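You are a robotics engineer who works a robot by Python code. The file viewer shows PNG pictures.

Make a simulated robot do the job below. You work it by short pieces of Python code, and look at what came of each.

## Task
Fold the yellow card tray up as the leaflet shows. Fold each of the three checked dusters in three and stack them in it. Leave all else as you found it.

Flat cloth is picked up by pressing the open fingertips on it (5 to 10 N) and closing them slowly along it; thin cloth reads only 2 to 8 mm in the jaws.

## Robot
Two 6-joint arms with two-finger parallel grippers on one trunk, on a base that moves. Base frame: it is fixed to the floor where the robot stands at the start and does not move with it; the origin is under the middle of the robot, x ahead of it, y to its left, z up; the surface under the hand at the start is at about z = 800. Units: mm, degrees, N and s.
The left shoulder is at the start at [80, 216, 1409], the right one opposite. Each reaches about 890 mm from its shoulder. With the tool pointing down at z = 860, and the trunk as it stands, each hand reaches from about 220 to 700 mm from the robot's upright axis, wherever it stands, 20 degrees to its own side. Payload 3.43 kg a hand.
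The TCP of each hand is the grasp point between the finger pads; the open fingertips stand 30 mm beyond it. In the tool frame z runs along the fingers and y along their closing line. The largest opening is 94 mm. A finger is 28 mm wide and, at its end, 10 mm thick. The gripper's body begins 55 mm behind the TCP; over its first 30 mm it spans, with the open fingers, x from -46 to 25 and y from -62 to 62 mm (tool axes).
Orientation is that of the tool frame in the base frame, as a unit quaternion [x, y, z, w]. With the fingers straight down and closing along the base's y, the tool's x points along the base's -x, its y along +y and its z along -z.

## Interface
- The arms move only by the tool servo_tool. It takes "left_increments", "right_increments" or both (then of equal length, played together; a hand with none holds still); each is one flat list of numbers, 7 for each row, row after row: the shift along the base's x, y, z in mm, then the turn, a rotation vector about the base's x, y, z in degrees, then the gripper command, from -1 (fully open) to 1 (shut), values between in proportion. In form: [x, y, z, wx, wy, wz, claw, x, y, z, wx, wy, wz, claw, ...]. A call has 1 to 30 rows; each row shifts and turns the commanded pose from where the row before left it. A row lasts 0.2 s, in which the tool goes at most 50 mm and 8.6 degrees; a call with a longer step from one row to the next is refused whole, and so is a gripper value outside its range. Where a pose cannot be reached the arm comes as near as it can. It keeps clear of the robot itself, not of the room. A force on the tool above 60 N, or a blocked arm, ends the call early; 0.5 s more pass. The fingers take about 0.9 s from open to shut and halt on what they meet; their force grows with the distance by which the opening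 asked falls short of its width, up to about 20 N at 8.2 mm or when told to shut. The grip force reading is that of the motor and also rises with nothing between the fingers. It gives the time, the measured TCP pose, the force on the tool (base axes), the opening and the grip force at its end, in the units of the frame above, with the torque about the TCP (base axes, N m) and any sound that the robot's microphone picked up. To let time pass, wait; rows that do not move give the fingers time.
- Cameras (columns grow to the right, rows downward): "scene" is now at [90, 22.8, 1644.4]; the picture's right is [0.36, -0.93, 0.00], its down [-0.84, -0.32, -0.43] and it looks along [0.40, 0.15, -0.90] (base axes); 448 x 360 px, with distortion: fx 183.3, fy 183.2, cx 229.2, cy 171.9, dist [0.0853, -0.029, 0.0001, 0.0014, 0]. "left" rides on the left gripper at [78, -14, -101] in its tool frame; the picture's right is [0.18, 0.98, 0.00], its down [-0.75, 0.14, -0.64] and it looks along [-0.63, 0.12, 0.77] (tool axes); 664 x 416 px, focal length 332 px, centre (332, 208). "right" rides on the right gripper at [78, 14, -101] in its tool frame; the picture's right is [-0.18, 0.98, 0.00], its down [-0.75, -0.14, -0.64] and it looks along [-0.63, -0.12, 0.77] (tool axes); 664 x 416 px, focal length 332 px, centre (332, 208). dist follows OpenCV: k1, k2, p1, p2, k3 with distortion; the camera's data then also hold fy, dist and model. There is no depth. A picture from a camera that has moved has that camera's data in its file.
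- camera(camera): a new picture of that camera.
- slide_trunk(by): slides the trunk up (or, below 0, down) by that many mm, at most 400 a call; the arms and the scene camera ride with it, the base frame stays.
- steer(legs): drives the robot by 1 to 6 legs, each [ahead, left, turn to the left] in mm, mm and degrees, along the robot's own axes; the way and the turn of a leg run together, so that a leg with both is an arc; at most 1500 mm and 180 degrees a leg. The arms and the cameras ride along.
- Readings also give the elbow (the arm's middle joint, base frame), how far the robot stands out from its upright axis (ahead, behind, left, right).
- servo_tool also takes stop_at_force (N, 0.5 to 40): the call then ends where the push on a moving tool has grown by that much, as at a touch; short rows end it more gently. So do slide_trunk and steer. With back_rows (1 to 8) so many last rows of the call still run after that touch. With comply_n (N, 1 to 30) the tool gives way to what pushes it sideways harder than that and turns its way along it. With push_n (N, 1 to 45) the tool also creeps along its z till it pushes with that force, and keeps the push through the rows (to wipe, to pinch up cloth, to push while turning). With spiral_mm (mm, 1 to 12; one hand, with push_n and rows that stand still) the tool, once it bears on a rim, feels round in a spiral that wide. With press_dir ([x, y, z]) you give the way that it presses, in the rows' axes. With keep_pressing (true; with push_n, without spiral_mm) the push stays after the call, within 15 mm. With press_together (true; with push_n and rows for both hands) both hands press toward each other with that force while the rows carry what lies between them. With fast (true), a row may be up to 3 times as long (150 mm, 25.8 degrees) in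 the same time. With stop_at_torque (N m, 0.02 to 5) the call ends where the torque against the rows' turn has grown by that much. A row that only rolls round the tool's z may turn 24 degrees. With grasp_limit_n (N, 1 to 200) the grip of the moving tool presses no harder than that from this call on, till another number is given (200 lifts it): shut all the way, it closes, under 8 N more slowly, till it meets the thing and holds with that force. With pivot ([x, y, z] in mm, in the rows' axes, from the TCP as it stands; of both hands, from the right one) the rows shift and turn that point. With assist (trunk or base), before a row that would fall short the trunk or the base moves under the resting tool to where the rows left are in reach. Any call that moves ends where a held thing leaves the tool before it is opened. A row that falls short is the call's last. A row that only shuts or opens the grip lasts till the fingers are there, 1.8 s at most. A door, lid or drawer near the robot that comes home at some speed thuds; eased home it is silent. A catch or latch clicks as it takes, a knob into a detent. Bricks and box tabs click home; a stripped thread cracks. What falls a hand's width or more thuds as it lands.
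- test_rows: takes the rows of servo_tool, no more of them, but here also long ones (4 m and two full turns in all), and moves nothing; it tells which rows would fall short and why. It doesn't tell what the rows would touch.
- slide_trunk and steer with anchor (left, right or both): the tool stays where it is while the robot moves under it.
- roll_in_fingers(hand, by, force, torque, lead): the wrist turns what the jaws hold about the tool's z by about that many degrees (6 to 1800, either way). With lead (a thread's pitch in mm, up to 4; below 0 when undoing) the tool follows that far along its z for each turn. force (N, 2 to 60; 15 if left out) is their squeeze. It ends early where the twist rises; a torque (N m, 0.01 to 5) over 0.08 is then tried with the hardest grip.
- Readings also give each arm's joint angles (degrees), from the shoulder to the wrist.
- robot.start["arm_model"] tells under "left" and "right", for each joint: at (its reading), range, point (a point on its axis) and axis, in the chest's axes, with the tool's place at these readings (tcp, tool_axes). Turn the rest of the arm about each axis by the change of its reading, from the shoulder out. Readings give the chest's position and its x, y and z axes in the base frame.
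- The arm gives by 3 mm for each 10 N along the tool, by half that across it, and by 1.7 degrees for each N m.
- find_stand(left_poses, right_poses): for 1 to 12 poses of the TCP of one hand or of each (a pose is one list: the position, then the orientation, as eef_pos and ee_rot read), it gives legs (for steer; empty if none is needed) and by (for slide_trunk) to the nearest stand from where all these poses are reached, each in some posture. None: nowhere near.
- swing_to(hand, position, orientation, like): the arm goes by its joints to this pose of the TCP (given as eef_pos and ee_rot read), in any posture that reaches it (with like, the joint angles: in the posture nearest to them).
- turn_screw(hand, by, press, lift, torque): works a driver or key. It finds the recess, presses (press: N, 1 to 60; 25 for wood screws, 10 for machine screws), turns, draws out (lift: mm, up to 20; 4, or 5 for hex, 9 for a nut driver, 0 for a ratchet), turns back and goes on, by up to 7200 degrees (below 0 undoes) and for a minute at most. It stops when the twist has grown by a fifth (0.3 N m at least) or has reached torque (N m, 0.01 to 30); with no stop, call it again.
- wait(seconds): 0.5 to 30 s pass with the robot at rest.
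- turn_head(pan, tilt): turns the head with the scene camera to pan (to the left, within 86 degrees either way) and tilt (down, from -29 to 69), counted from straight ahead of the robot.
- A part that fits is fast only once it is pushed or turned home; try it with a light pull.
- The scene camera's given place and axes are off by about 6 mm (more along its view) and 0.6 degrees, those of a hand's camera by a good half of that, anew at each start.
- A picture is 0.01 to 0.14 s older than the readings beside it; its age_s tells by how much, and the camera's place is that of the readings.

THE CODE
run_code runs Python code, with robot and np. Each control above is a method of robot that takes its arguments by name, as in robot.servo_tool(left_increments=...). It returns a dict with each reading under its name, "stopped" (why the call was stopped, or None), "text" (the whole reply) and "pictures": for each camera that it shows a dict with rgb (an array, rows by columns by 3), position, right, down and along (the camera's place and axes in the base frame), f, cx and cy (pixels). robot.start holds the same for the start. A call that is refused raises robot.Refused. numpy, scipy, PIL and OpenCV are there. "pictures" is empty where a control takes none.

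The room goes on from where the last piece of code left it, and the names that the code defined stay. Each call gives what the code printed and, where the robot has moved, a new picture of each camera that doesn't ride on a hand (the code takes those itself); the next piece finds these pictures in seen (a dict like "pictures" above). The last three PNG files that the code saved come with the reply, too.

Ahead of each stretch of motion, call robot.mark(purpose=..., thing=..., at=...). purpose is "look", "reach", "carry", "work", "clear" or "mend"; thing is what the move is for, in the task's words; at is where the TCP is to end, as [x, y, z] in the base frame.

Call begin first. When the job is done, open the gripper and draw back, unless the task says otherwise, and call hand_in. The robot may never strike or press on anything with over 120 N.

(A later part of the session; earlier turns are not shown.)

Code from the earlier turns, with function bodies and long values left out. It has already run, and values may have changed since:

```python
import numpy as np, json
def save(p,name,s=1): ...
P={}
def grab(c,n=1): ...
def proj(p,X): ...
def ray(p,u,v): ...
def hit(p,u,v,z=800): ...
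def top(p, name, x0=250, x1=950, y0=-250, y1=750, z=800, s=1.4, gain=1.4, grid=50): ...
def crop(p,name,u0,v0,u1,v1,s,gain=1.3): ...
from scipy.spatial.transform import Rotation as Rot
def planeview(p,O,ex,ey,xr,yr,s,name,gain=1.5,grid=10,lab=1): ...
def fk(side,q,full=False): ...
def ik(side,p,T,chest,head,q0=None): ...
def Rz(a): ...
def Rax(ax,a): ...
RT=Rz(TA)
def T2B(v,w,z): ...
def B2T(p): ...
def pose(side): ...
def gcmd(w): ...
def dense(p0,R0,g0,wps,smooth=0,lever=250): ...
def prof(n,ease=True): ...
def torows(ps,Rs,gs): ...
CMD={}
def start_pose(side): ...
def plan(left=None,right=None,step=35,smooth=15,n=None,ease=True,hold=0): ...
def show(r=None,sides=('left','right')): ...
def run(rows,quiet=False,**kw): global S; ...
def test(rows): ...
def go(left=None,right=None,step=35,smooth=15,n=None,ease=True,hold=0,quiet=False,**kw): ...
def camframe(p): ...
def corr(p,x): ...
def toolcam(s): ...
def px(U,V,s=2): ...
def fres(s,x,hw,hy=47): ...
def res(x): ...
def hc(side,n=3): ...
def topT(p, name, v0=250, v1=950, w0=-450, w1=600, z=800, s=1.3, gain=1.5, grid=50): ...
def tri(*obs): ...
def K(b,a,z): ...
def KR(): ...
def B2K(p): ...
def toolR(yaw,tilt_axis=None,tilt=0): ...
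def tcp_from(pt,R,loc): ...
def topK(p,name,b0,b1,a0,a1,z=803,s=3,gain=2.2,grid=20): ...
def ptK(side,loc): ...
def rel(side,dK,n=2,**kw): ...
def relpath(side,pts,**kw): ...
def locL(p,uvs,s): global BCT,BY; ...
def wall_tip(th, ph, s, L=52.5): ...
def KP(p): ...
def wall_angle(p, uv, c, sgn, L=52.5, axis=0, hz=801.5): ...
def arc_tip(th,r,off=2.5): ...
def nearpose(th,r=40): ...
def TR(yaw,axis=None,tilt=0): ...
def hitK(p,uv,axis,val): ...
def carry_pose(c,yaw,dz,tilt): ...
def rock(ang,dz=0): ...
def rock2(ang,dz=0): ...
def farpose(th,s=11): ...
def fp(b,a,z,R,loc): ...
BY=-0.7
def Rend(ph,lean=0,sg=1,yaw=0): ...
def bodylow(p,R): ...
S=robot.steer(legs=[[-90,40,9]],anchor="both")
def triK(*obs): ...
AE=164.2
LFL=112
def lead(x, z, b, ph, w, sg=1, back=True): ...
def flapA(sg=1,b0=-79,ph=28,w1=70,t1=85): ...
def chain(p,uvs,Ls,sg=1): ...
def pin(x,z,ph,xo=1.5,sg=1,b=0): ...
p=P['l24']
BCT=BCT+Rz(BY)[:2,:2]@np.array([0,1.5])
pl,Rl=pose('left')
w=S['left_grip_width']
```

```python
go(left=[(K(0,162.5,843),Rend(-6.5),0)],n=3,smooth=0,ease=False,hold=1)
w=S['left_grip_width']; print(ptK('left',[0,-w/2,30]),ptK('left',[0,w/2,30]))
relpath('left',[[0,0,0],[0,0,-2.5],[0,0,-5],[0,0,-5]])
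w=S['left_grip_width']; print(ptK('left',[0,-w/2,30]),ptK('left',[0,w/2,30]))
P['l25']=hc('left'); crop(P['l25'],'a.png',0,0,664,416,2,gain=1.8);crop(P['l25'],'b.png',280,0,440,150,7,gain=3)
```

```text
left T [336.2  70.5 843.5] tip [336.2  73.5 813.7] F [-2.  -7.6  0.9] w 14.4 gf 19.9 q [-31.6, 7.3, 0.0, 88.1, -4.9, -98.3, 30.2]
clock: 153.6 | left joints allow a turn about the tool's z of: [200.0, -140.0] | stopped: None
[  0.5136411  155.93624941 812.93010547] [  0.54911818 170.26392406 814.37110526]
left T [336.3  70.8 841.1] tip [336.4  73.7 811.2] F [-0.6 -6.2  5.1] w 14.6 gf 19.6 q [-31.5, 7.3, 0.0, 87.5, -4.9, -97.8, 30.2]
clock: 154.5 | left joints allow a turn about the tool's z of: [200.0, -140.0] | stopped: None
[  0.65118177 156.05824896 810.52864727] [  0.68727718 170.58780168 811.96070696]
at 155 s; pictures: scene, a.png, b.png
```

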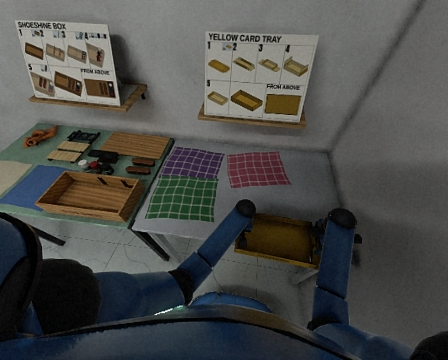

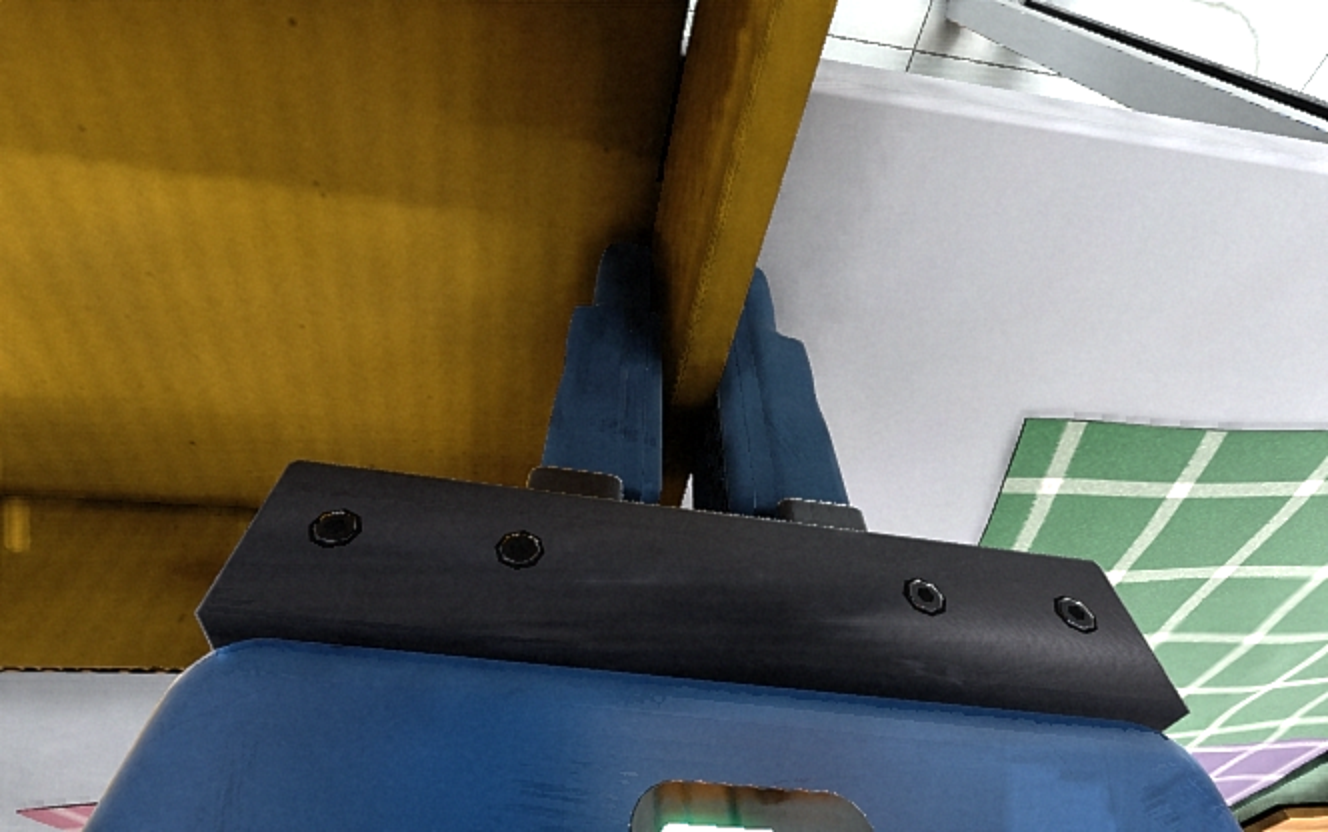

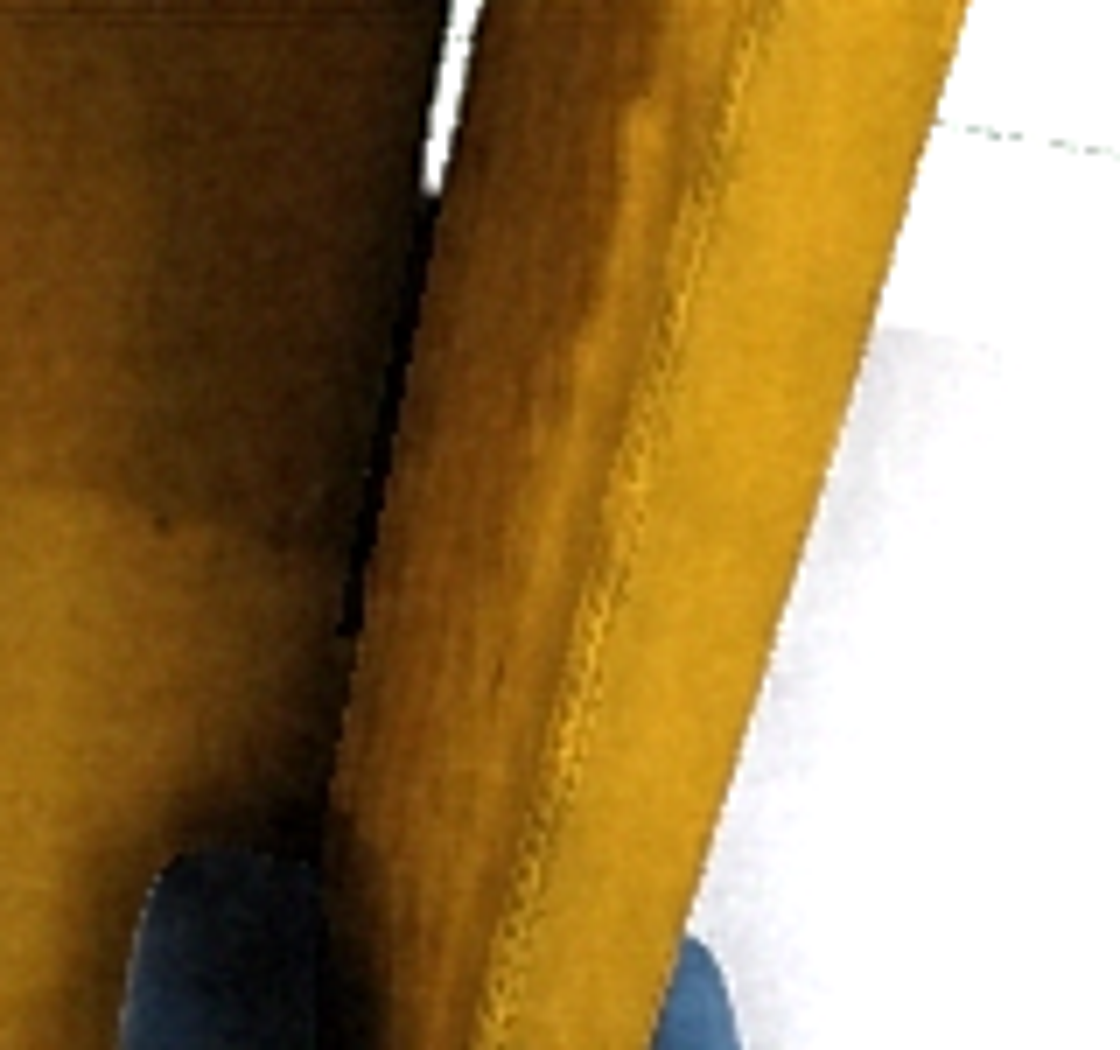

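```python
relpath('left',[[0,0,0],[0,0,-2.5],[0,0,-5],[0,0,-7.5],[0,0,-7.5]])
w=S['left_grip_width']; print(ptK('left',[0,-w/2,30]),ptK('left',[0,w/2,30]))
print([k for k in S.keys()])
P['l26']=hc('left'); crop(P['l26'],'a.png',0,0,664,416,2,gain=1.8);crop(P['l26'],'b.png',280,0,440,150,7,gain=3)
```

```text
left T [336.3  70.8 840.2] tip [336.4  73.7 810.3] F [-2.9 -2.7 23.2] w 14.8 gf 19.7 q [-31.5, 7.5, 0.0, 87.0, -4.9, -97.4, 30.2]
clock: 155.4 | left joints allow a turn about the tool's z of: [200.0, -140.0] | heard: click, click | stopped: None
[  0.65093454 155.95873148 809.61883864] [  0.68752441 170.68731916 811.07051558]
['stopped', 'text', 'clock', 'left_eef_pos', 'left_ee_rot', 'left_wrist_force', 'left_torque', 'left_grip_width', 'left_gripper_force', 'left_joint angles', 'left_elbow', 'right_eef_pos', 'right_ee_rot', 'right_wrist_force', 'right_still pressing with', 'right_torque', 'right_grip_width', 'right_gripper_force', 'right_joint angles', 'right_elbow', "left joints allow a turn about the tool's z of", 'trunk travel left (down, up)', 'robot x, y, heading', 'stands out', 'chest position', 'chest axes', 'head pan, tilt', 'heard', 'pictures']
at 155 s; pictures: scene, a.png, b.png
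```

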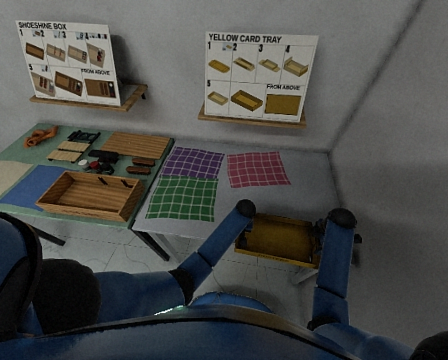

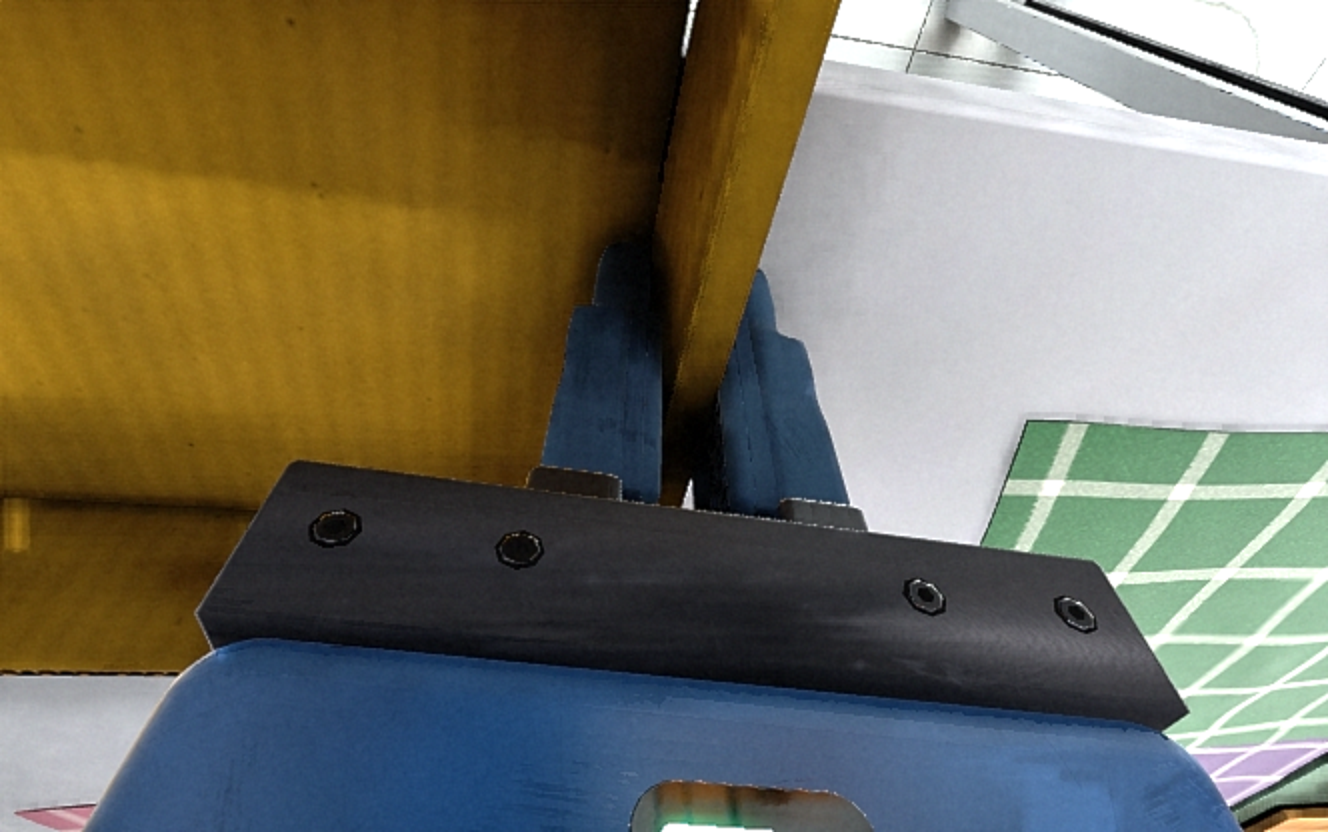

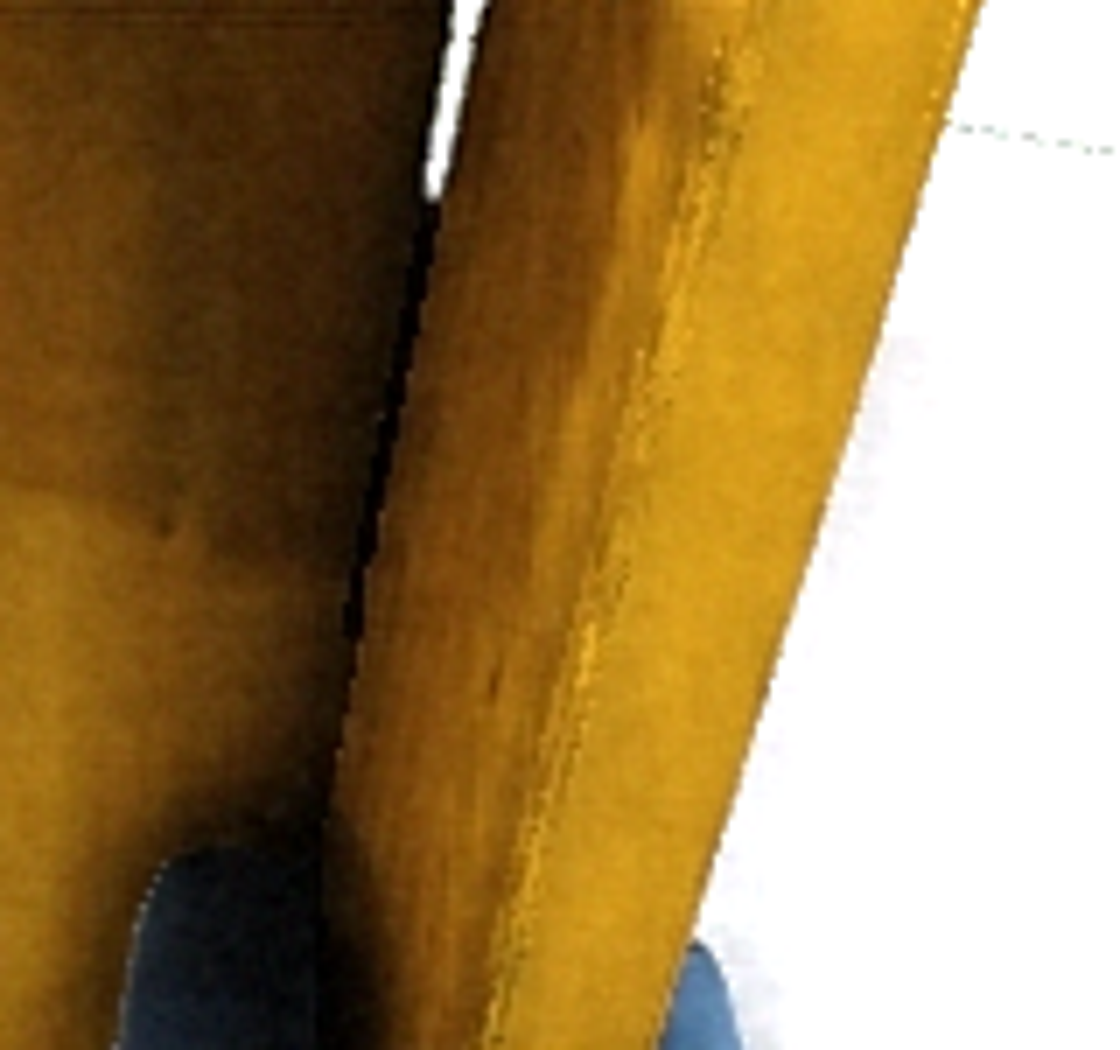

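```python
pl,Rl=pose('left'); pr,Rr=pose('right')
CMD['left']=(pl-[0,0,8.5],Rl); CMD['right']=(pr-[0,0,6],Rr)
dv=RT@np.array([-1,110,0.])
BCT=BCT+np.array([-1,110])
Rr1=Rend(26,0,-1); BKR=[0,9.5,30]
N=15
rwl=plan(left=[(pl+[0,0,-1.5],Rl),(pl+dv+[0,0,-1.5],Rl)],n=N-2,smooth=2)['left']
rwl=np.vstack([np.array([[0,0,0,0,0,0,1.]]*2),rwl])
rwr=plan(right=[(pr+[0,0,22],Rr,70),(T2B(300,-262,900),Rend(12,0,-1,45),30),(*fp(-79,-290,826,Rr1,BKR),0)],n=N,smooth=8)['right']
CMD.clear()
rw={'left':rwl,'right':rwr}
print(np.abs(rwr[:,3:6]).max(),np.linalg.norm(rwr[:,3:6],axis=1).max())
t=test(rw)
q,ok,pts=ik('right',*fp(-79,-284,800,Rr1,BKR),np.array(S['chest position']),8.8,[0,0,0,100,-20,-95,0]); print(np.round(q),ok,[np.round(B2T(x)) for x in pts])
```

```text
7.4727229997926665 7.768595783562962
15 rows: every row is in reach
[  38.   -4.    0.   93.   21. -105.  -35.] True [array([ -11., -169., 1512.]), array([ -11., -169., 1410.]), array([ -16., -165., 1301.]), array([  -0., -177., 1045.]), array([  80., -240., 1008.]), array([ 249., -374., 1007.]), array([ 249., -343.,  944.])]
at 155 s; pictures: scene
```

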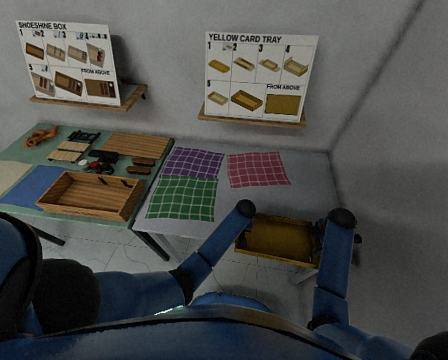

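```python
print(BCT, BY, AE, LFL)
show()
```

```text
[332.7183255   20.39988805] -0.7 164.2 112
left T [336.3  70.8 840.2] tip [336.4  73.7 810.3] F [-2.9 -2.7 23.2] w 14.8 gf 19.7 q [-31.5, 7.5, 0.0, 87.0, -4.9, -97.4, 30.2]
right T [ 331.9 -258.7  878. ] tip [ 332.1 -258.9  848. ] F [ 4.3  0.  14.2] w 77.6 gf 0.0 q [14.5, -0.6, 0.0, 103.6, -0.2, -102.6, -104.1]
clock: 155.4 | left joints allow a turn about the tool's z of: [200.0, -140.0] | heard: click, click | stopped: None
at 155 s; pictures: none, as the robot has not moved
```

```python
P['s']=grab('scene',6)
crop(P['s'],'s.png',0,0,448,360,2.5,1.4)
P['l']=hc('left'); P['r']=hc('right')
crop(P['l'],'l.png',0,0,664,416,1.6,1.4); crop(P['r'],'r.png',0,0,664,416,1.6,1.4)
print(np.round(rw['left'],1)); print(np.round(rw['right'],1))
```

```text
[[ 0.   0.   0.   0.   0.   0.   1. ]
 [ 0.   0.   0.   0.   0.   0.   1. ]
 [-0.   0.   3.2  0.   0.   0.   1. ]
 [-0.6  3.6  3.8  0.   0.   0.   1. ]
 [-1.7 10.4  0.   0.   0.   0.   1. ]
 [-1.8 10.5  0.   0.   0.   0.   1. ]
 [-1.8 10.5  0.   0.   0.   0.   1. ]
 [-1.8 10.5  0.   0.   0.   0.   1. ]
 [-1.7 10.4  0.   0.   0.   0.   1. ]
 [-1.8 10.5  0.   0.   0.   0.   1. ]
 [-1.8 10.5  0.   0.   0.   0.   1. ]
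 [-1.8 10.5  0.   0.   0.   0.   1. ]
 [-1.7 10.4  0.   0.   0.   0.   1. ]
 [-1.2  7.4  0.   0.   0.   0.   1. ]
 [-0.5  3.2  0.   0.   0.   0.   1. ]]
[[-0.  -0.   9.8  0.   0.   0.  -0.6]
 [-1.1 -0.3 17.1  0.3  0.2 -1.3 -0.5]
 [-4.9 -1.3  1.1  1.8  1.1 -7.4 -0.3]
 [-5.1 -1.4  0.   1.8  1.1 -7.5 -0.2]
 [-5.1 -1.3  0.   1.8  1.1 -7.4 -0. ]
 [-5.1 -1.4  0.   1.8  1.1 -7.5  0.1]
 [-5.1 -1.3 -0.   1.8  1.1 -7.4  0.2]
 [-5.5 -2.1 -1.3  1.8  1.3 -7.4  0.4]
 [-7.2 -5.6 -7.9  1.8  2.7 -6.9  0.5]
 [-7.4 -5.9 -8.5  1.8  2.7 -7.   0.6]
 [-7.3 -5.8 -8.3  1.8  2.7 -6.9  0.7]
 [-7.4 -5.9 -8.5  1.8  2.7 -7.   0.8]
 [-7.3 -5.8 -8.3  1.8  2.7 -6.9  0.9]
 [-5.3 -4.2 -6.   1.3  1.9 -5.   1. ]
 [-2.2 -1.7 -2.5  0.5  0.8 -2.   1. ]]
at 155 s; pictures: s.png, l.png, r.png
```

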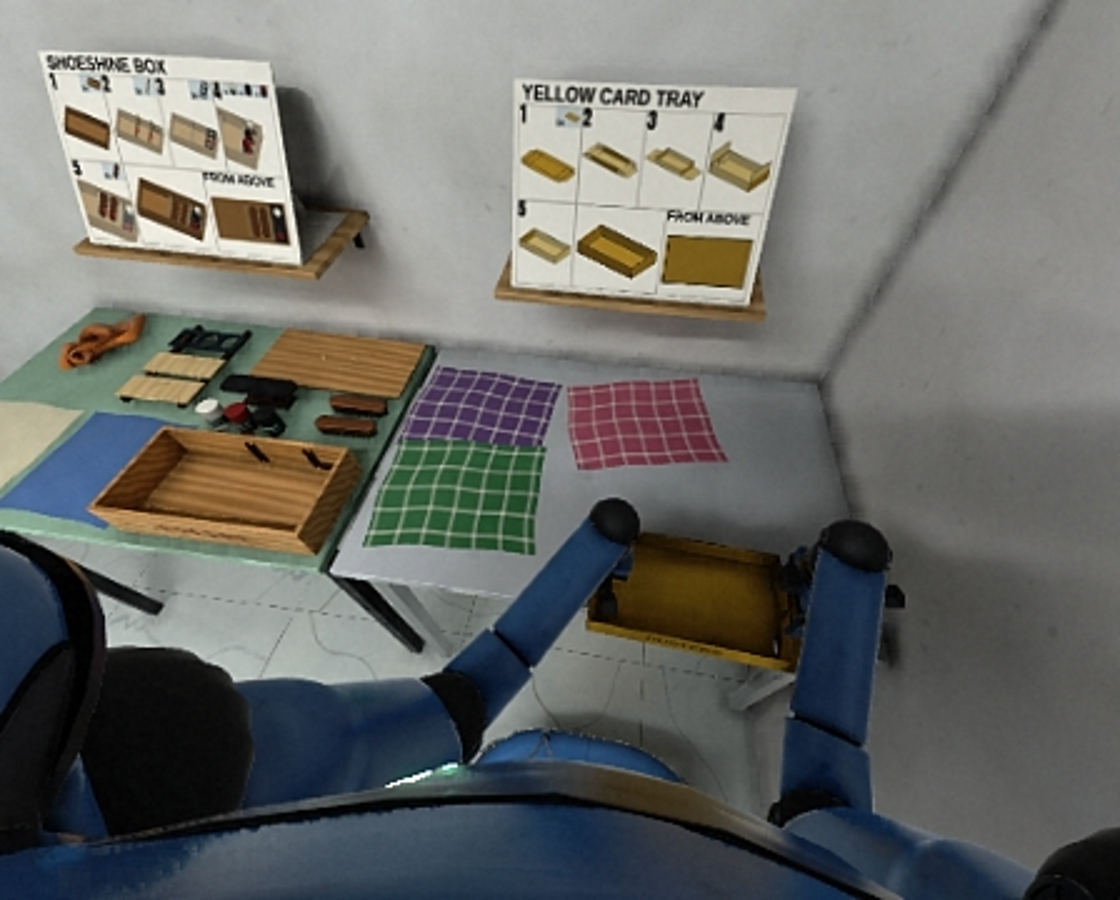

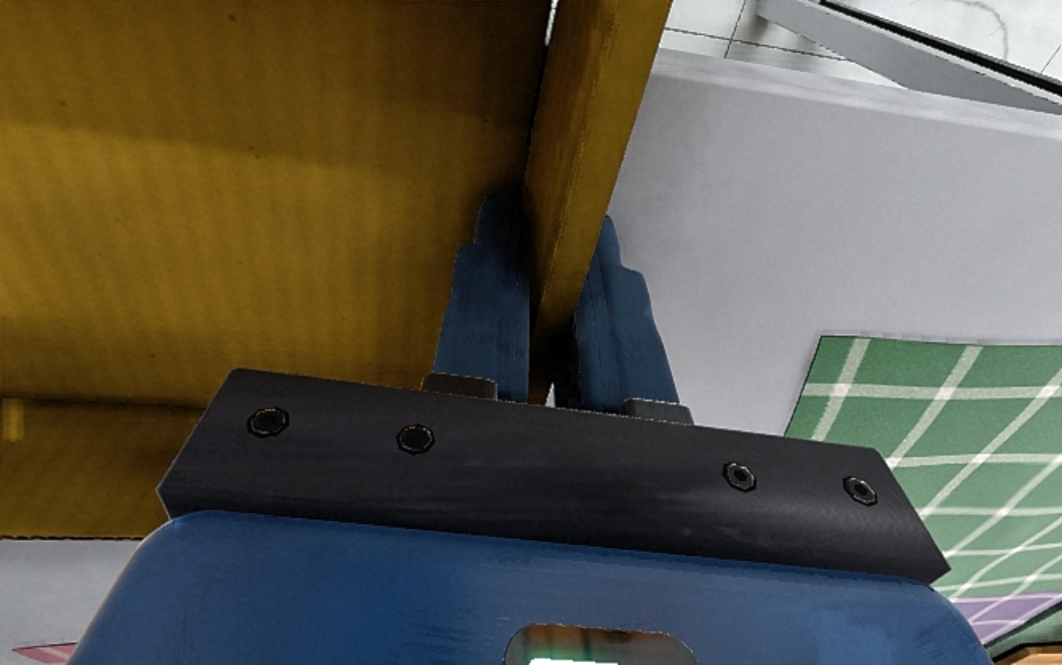

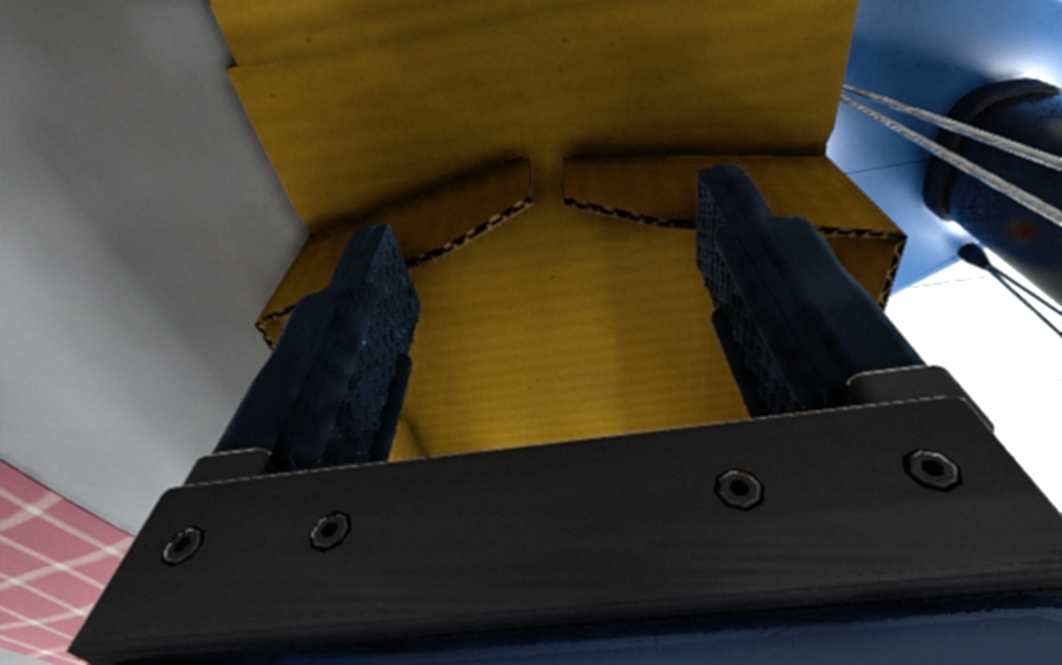

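```python
print(S['text'])
BCT=np.array([332.7,23.4])
def flapB(sg=-1,b0=-79,ph0=21,ph1=28,w1=70,t1=85):
    wp=[lead(LFL+6,800,b0,ph0,0,sg),lead(LFL-4,787,b0,ph0,0,sg)]
    for th in list(range(0,t1,6))+[t1]:
        ph=ph0+(ph1-ph0)*np.clip((th-12)/30,0,1)
        o,h=wall_tip(th,ph,16,LFL); t=np.radians(th); o+=1.5*np.sin(t); h-=1.5*np.cos(t)
        f=np.clip((th-(90-ph1))/(t1-(90-ph1)),0,1)
        wp.append(lead(o,802+h,b0*(1-f),ph-3*f,w1*f,sg))
    return wp
ch=np.array(S['chest_pos']) if 'chest_pos' in S else None
print([k for k in S.keys()])
```

```text
clock: 155.4
left_eef_pos: [321.1, 122.5, 840.2]
left_ee_rot: [-0.071, 0.996, 0.049, -0.003]
left_wrist_force: [-2.4, -3.1, 23.2]
left_torque: [-0.61, 0.02, -0.17]
left_grip_width: 14.8
left_gripper_force: 19.7
left_joint angles: [-31.5, 7.5, 0.0, 87.0, -4.9, -97.4, 30.2]
left_elbow: [31.0, 225.0, 1055.0]
right_eef_pos: [368.3, -203.6, 878.0]
right_ee_rot: [0.758, -0.653, 0.004, -0.001]
right_wrist_force: [4.2, 0.7, 14.2]
right_still pressing with: 15
right_torque: [0.47, 0.33, -0.06]
right_grip_width: 77.6
right_gripper_force: 0.0
right_joint angles: [14.5, -0.6, 0.0, 103.6, -0.2, -102.6, -104.1]
right_elbow: [53.0, -172.0, 1047.0]
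left joints allow a turn about the tool's z of: [200.0, -140.0]
trunk travel left (down, up): [-741.0, 99.0]
robot x, y, heading: [-90.1, 33.5, 8.8]
stands out: [470.0, 390.0, 350.0, 410.0]
chest position: [-95.7, 32.3, 1409.4]
chest axes: [[0.988, 0.1542, 0.0025], [-0.1542, 0.988, -0.0005], [-0.0025, 0.0002, 1.0]]
head pan, tilt: [9.0, 52.0]
heard: click, click
['stopped', 'text', 'clock', 'left_eef_pos', 'left_ee_rot', 'left_wrist_force', 'left_torque', 'left_grip_width', 'left_gripper_force', 'left_joint angles', 'left_elbow', 'right_eef_pos', 'right_ee_rot', 'right_wrist_force', 'right_still pressing with', 'right_torque', 'right_grip_width', 'right_gripper_force', 'right_joint angles', 'right_elbow', "left joints allow a turn about the tool's z of", 'trunk travel left (down, up)', 'robot x, y, heading', 'stands out', 'chest position', 'chest axes', 'head pan, tilt', 'heard', 'pictures']
at 155 s; pictures: none, as the robot has not moved
```

```python
ch=np.array(S['chest position']); hd=S['robot x, y, heading'][2]
Rr1=Rend(20,0,-1); BKR=[0,9.5,30]
pre=fp(-79,-286,822,Rr1,BKR)
for nm,(p,R) in [('pre',pre)]+[(str(i),w[:2]) for i,w in enumerate(flapB())][:8]:
    q,ok,pts=ik('right',p,R,ch,hd,q0=[14.5,-0.6,0,103.6,-0.2,-102.6,-10])
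    print(nm,ok,np.round(q),[np.round(B2T(x)) for x in pts[-3:-2]],np.round(B2T(p)))
pl,Rl=pose('left'); pr,Rr=pose('right')
CMD['left']=(pl+[0,0,-8.5],Rl); CMD['right']=(pr+[0,0,-6],Rr)
d=RT@np.array([-1,113,0])
rwl=plan(left=[(pl+[0,0,-8.5],Rl,0),(pl+[0,0,-1.5],Rl,0),(pl+d+[0,0,-1.5],Rl,0)],n=13,smooth=2)['left']
rwl=np.r_[np.tile([0,0,0,0,0,0,1.],(2,1)),rwl]
pa=pr+[0,0,22]; pb=pre[0].copy(); pb[2]=pa[2]; pb=pb+RT@np.array([25,12,0])
rwr=plan(right=[(pa,Rr,74),(pb,Rot.from_matrix([Rr,Rr1]).mean([.42,.58]).as_matrix(),30),(pre[0],Rr1,0)],n=15,smooth=6,ease=True)['right']
CMD.clear()
print(np.round(rwl,1)); print(np.round(rwr,1))
rw={'left':rwl,'right':rwr}; t=test(rw)
```

```text
pre True [  35.   -6.    0.  102.   17. -106.  -31.] [array([  73., -228., 1018.])] [ 250. -281.  847.]
0 True [  35.   -6.    0.   97.   18. -103.  -32.] [array([  72., -227., 1011.])] [ 250. -277.  825.]
1 True [  33.   -7.    0.   96.   18. -100.  -31.] [array([  69., -222., 1007.])] [ 250. -267.  812.]
2 True [  33.   -7.    0.   96.   18. -100.  -31.] [array([  69., -221., 1006.])] [ 250. -266.  810.]
3 True [  33.   -7.    0.   98.   18. -102.  -30.] [array([  68., -221., 1010.])] [ 250. -265.  822.]
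4 True [  33.   -7.    0.  100.   18. -104.  -30.] [array([  68., -220., 1014.])] [ 250. -264.  833.]
5 True [  33.   -7.    0.  102.   20. -106.  -29.] [array([  69., -221., 1017.])] [ 250. -261.  845.]
6 True [  33.   -7.    0.  103.   21. -108.  -28.] [array([  70., -222., 1020.])] [ 250. -257.  855.]
7 True [  33.   -7.    0.  105.   22. -110.  -27.] [array([  70., -222., 1022.])] [ 250. -252.  865.]
[[ 0.   0.   0.   0.   0.   0.   1. ]
 [ 0.   0.   0.   0.   0.   0.   1. ]
 [-0.   0.   3.3  0.   0.   0.   1. ]
 [-0.7  3.9  3.7  0.   0.   0.   1. ]
 [-1.8 10.6  0.   0.   0.   0.   1. ]
 [-1.8 10.8  0.   0.   0.   0.   1. ]
 [-1.8 10.8  0.   0.   0.   0.   1. ]
 [-1.8 10.8  0.   0.   0.   0.   1. ]
 [-1.8 10.7  0.   0.   0.   0.   1. ]
 [-1.8 10.8  0.   0.   0.   0.   1. ]
 [-1.8 10.8  0.   0.   0.   0.   1. ]
 [-1.8 10.8  0.   0.   0.   0.   1. ]
 [-1.8 10.7  0.   0.   0.   0.   1. ]
 [-1.3  7.5  0.   0.   0.   0.   1. ]
 [-0.5  3.3  0.   0.   0.   0.   1. ]]
[[ -0.   -0.    9.7   0.    0.    0.   -0.6]
 [ -1.3  -0.5  17.7   0.2   0.2  -1.2  -0.6]
 [ -7.3  -2.5   0.6   1.1   1.5  -7.3  -0.4]
 [ -7.5  -2.6   0.    1.1   1.5  -7.4  -0.3]
 [ -7.4  -2.6   0.    1.1   1.5  -7.3  -0.2]
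 [ -7.5  -2.6   0.    1.1   1.5  -7.4  -0. ]
 [ -7.4  -2.6   0.    1.1   1.5  -7.3   0.1]
 [ -7.5  -2.6   0.    1.1   1.5  -7.4   0.2]
 [ -7.4  -2.6  -0.2   1.1   1.5  -7.3   0.3]
 [ -5.3  -3.2  -9.    1.1   1.5  -7.4   0.5]
 [ -4.7  -3.2 -10.9   1.1   1.5  -7.3   0.6]
 [ -4.8  -3.3 -11.1   1.1   1.5  -7.4   0.7]
 [ -4.7  -3.2 -10.9   1.1   1.5  -7.3   0.9]
 [ -3.4  -2.3  -7.8   0.8   1.1  -5.2   1. ]
 [ -1.4  -1.   -3.2   0.3   0.4  -2.1   1. ]]
15 rows: every row is in reach
at 155 s; pictures: scene
```

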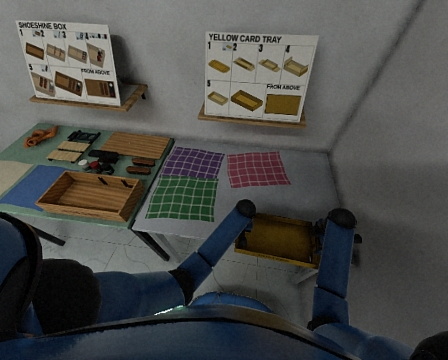

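```python
ws=[]
for nm,(p,R) in [('pre',pre)]+[(str(i),w[:2]) for i,w in enumerate(flapB())]:
    q,ok,pts=ik('right',p,R,ch,hd,q0=[14.5,-0.6,0,103.6,-0.2,-102.6,-10])
    ws.append(B2T(pts[5])[1])
print(np.round(ws), [np.round(B2T(x)) for x in pts], np.linalg.norm(pts[5]-p))
if min(ws)-48>-424+8:
    robot.mark(purpose='carry',thing='yellow card tray (slide left, to make room for its right end flap)',at=[float(x) for x in pl+d])
    run(rw)
    P['s']=grab('scene',6); topT(P['s'],'s.png',200,600,-430,300,803,2,1.8)
    P['l']=hc('left'); P['r']=hc('right')
    crop(P['l'],'l.png',0,0,664,416,1.6,1.4); crop(P['r'],'r.png',0,0,664,416,1.6,1.4)
```

```text
[-351. -351. -341. -339. -339. -337. -339. -340. -339. -338. -335. -327. -318. -308. -303. -299. -295. -291. -290.] [array([ -11., -169., 1512.]), array([ -11., -169., 1410.]), array([  -9., -170., 1301.]), array([  31., -184., 1048.]), array([ 132., -220., 1038.]), array([ 329., -290., 1092.]), array([ 329., -261., 1028.])] 204.99999996439965
left T [335.8 186.1 838.6] tip [335.8 189.1 808.8] F [-0.  -1.5  2.7] w 14.8 gf 20.1 q [-15.6, -0.2, 0.0, 96.2, -5.6, -97.6, 14.7]
right T [ 249.  -281.2  846.8] tip [ 249.1 -270.7  818.7] F [0.  0.1 2. ] w 0.0 gf 14.7 q [35.6, -6.8, 0.0, 102.3, 17.5, -106.9, -31.4]
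clock: 158.9 | left joints allow a turn about the tool's z of: [180.0, -150.0] | right joints allow a turn about the tool's z of: [200.0, -140.0] | stopped: None
at 159 s; pictures: scene, s.png, l.png, r.png
```

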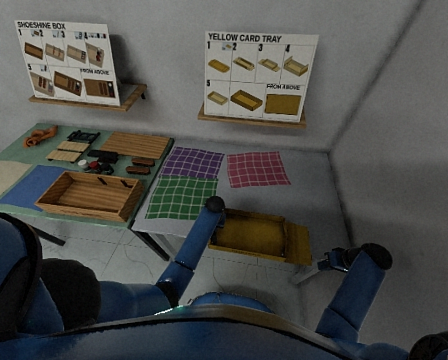

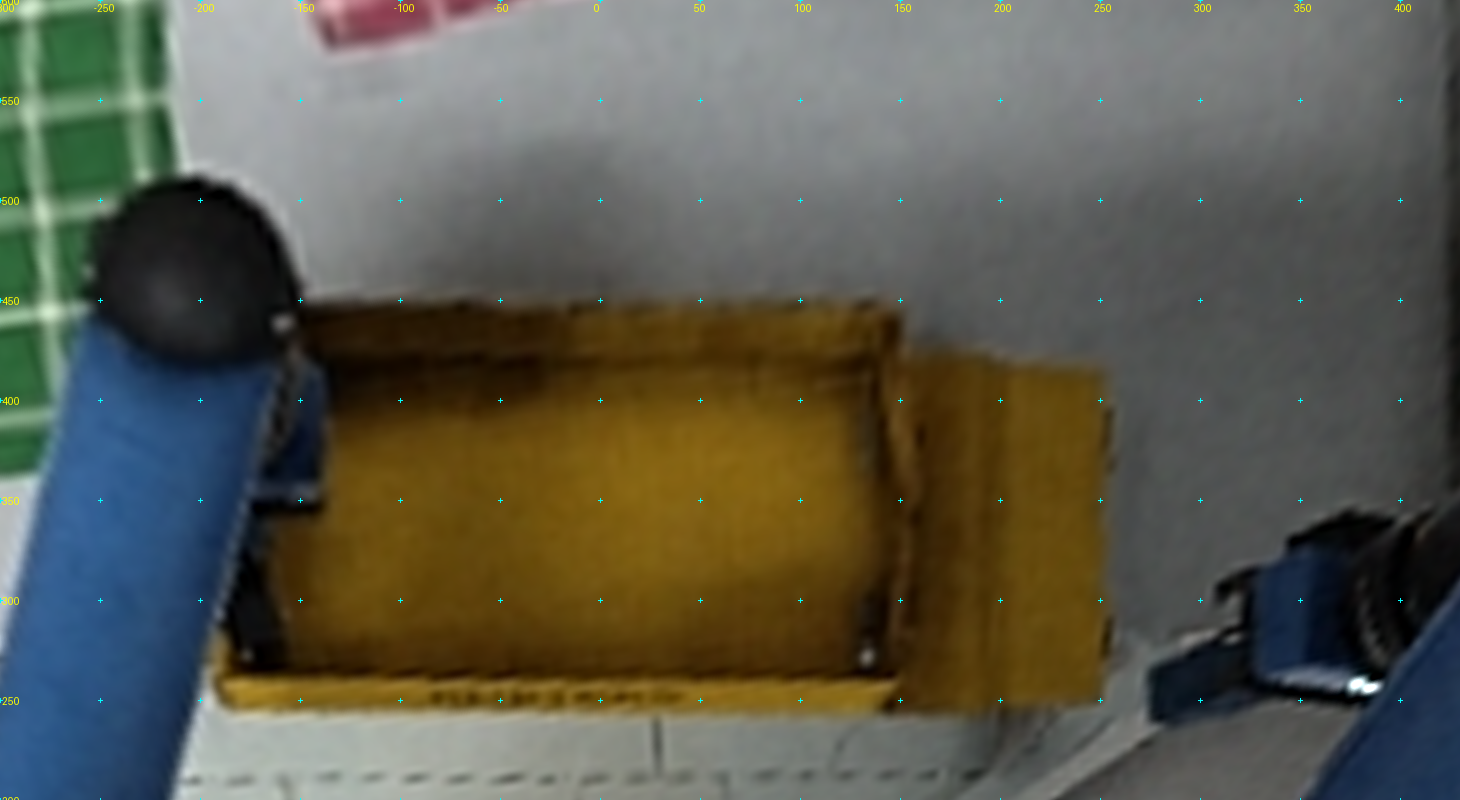

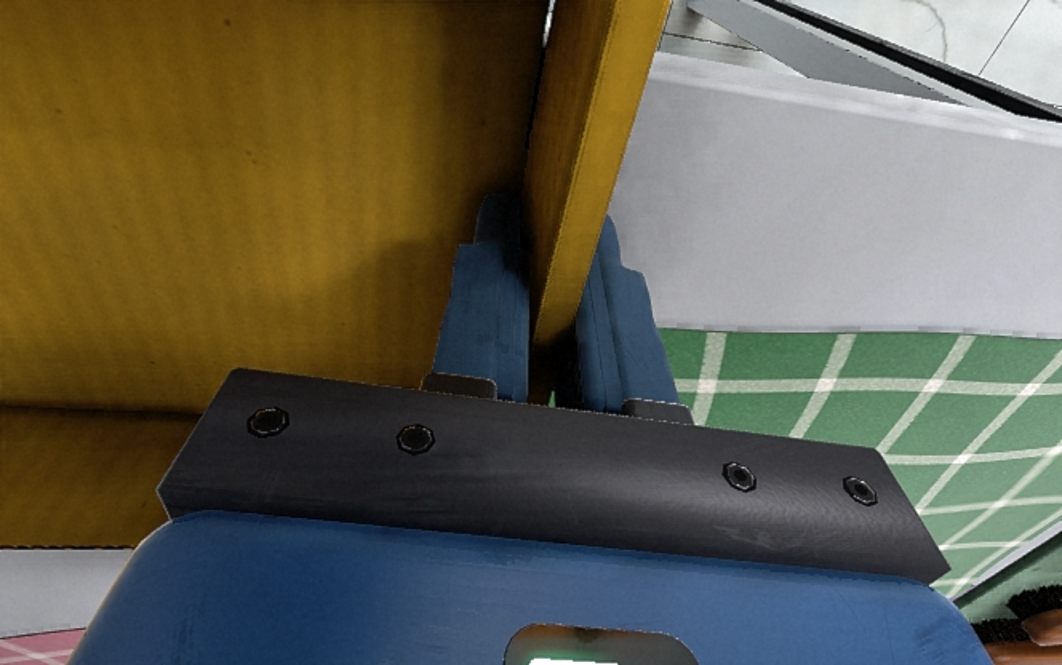

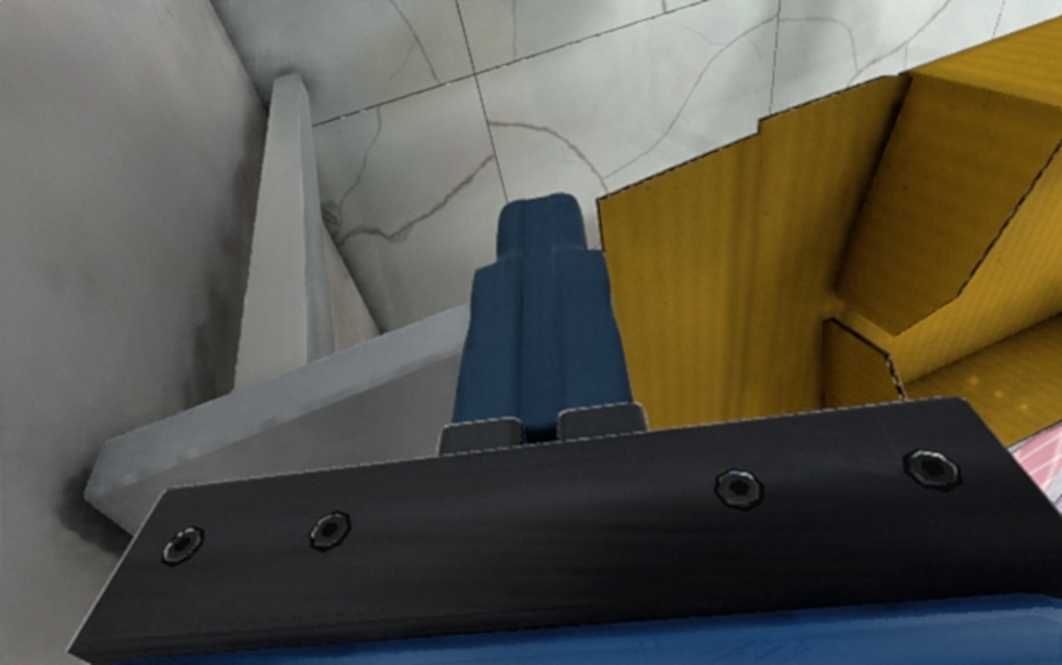

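```python
for nm,uv in [('flap corner',(597,200)),('step out',(759,120)),('step in',(758,133)),('end crease corner',(900,76)),('near ear tip bottom',(834,290)),('far ear tip bottom',(824,320))]:
    print(nm,np.round(hitK(P['r'],px(*uv,1.6),2,803),1))
topK(P['r'],'r.png',-110,110,-300,-60,803,4,2.0,20)
topK(P['l'],'l.png',-110,140,20,260,803,4,2.0,20)
```

```text
flap corner [ -79.  -272.7  803. ]
step out [ -86.2 -216.8  803. ]
step in [ -82.1 -216.7  803. ]
end crease corner [ -84.5 -163.2  803. ]
near ear tip bottom [  -1.5 -171.4  803. ]
far ear tip bottom [  14.1 -173.4  803. ]
at 159 s; pictures: r.png, l.png
```

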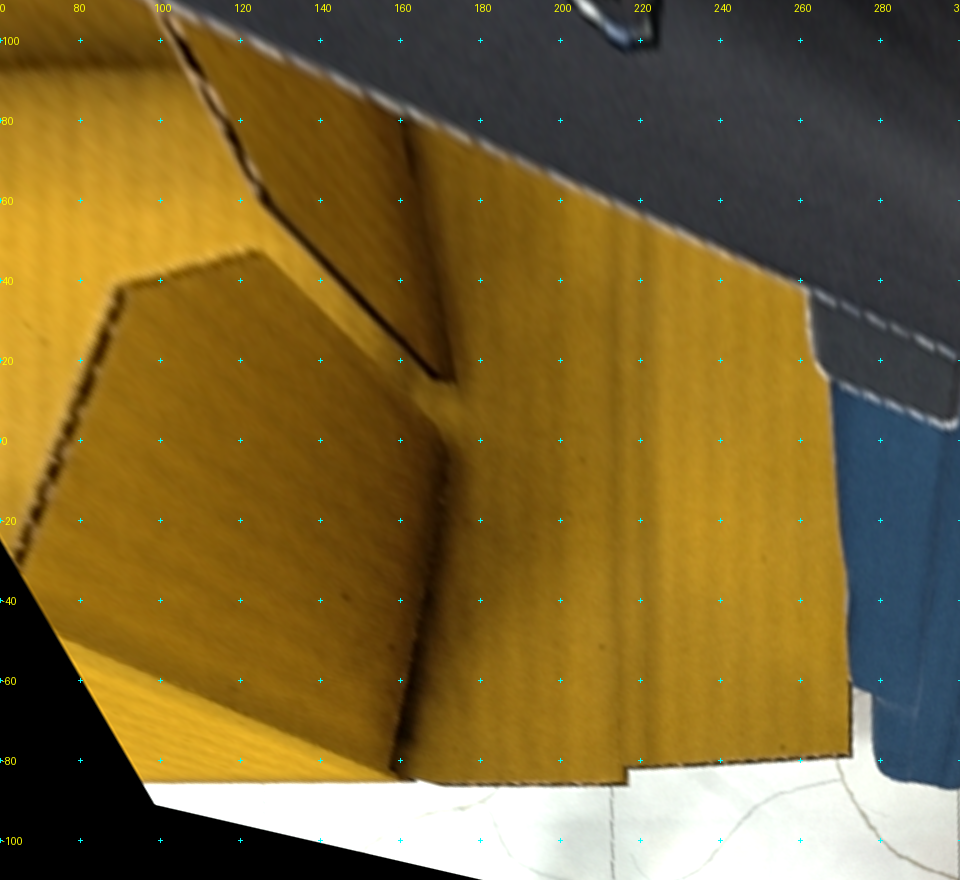

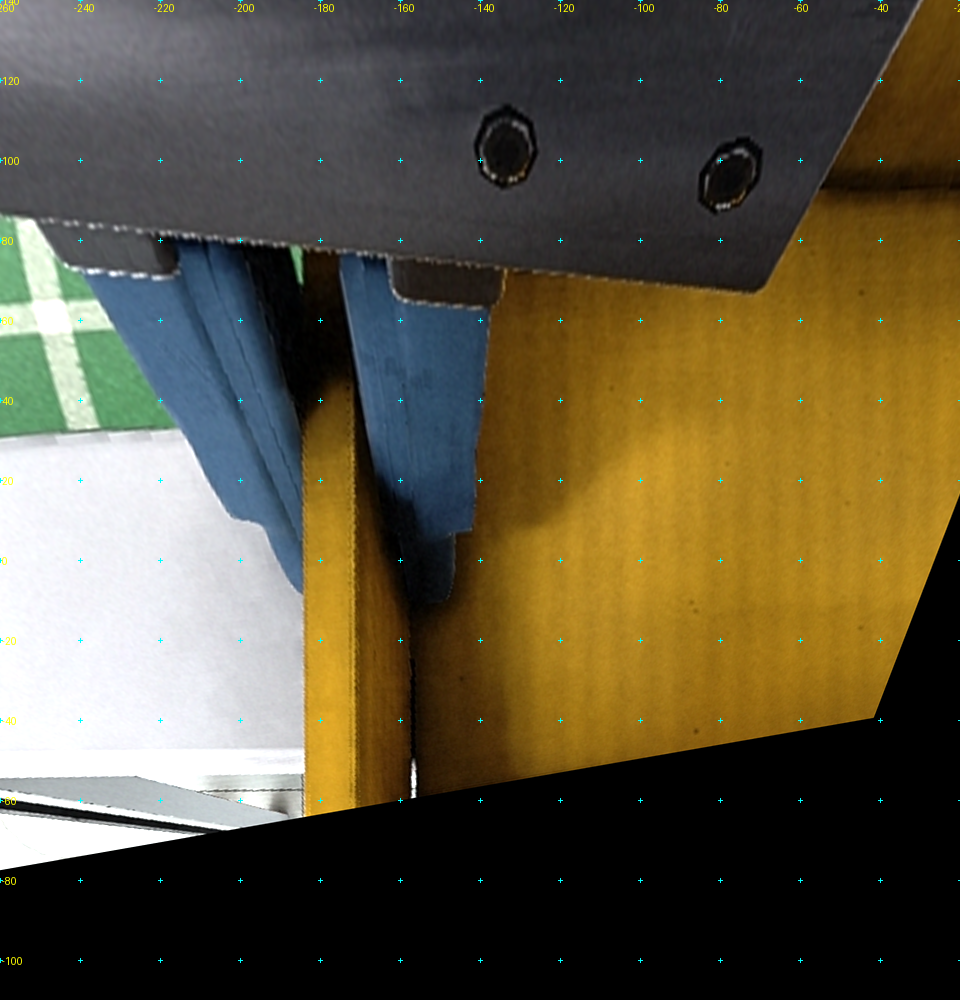

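```python
BCT=BCT+np.array([3.5,1.0])
pl,Rl=pose('left'); R0=Rend(0)
robot.mark(purpose='reach',thing='yellow card tray (hold its floor down)',at=[float(x) for x in K(0,60,833)])
kl=B2K(pl)
rows=plan(left=[(K(kl[0],kl[1]+1,846),Rl,30),(K(kl[0],kl[1]-1,898),Rend(-3),30),(K(0,120,902),R0,24),(K(0,66,880),R0,14),(K(0,60,836),R0,14)],step=26,smooth=8)
rows['left']=np.r_[[[0,0,0,0,0,0,gcmd(30)]],rows['left']]
run(rows)
run({'left':np.tile([0,0,0,0,0,0,gcmd(14)],(2,1))},push_n=22,keep_pressing=True)
P['l']=hc('left'); P['r']=hc('right')
topK(P['r'],'r.png',-110,110,-300,-60,803,4,2.0,20)
crop(P['l'],'l.png',0,0,664,416,1.6,1.4)
```

```text
left T [335.4  85.5 834.9] tip [335.5  86.1 804.9] F [ 0.1 -0.9  0.5] w 14.6 gf 0.1 q [-27.8, 4.6, 0.0, 90.1, -1.2, -95.2, 27.0]
clock: 162.6 | left joints allow a turn about the tool's z of: [200.0, -140.0] | stopped: None
left T [335.6  85.3 833. ] tip [335.7  85.8 803. ] F [-3.6  1.8 21.3] w 13.7 gf 0.1 q [-27.6, 4.8, 0.0, 89.4, -0.9, -94.5, 26.8]
clock: 163.5 | left joints allow a turn about the tool's z of: [200.0, -140.0] | stopped: None
at 164 s; pictures: scene, r.png, l.png
```

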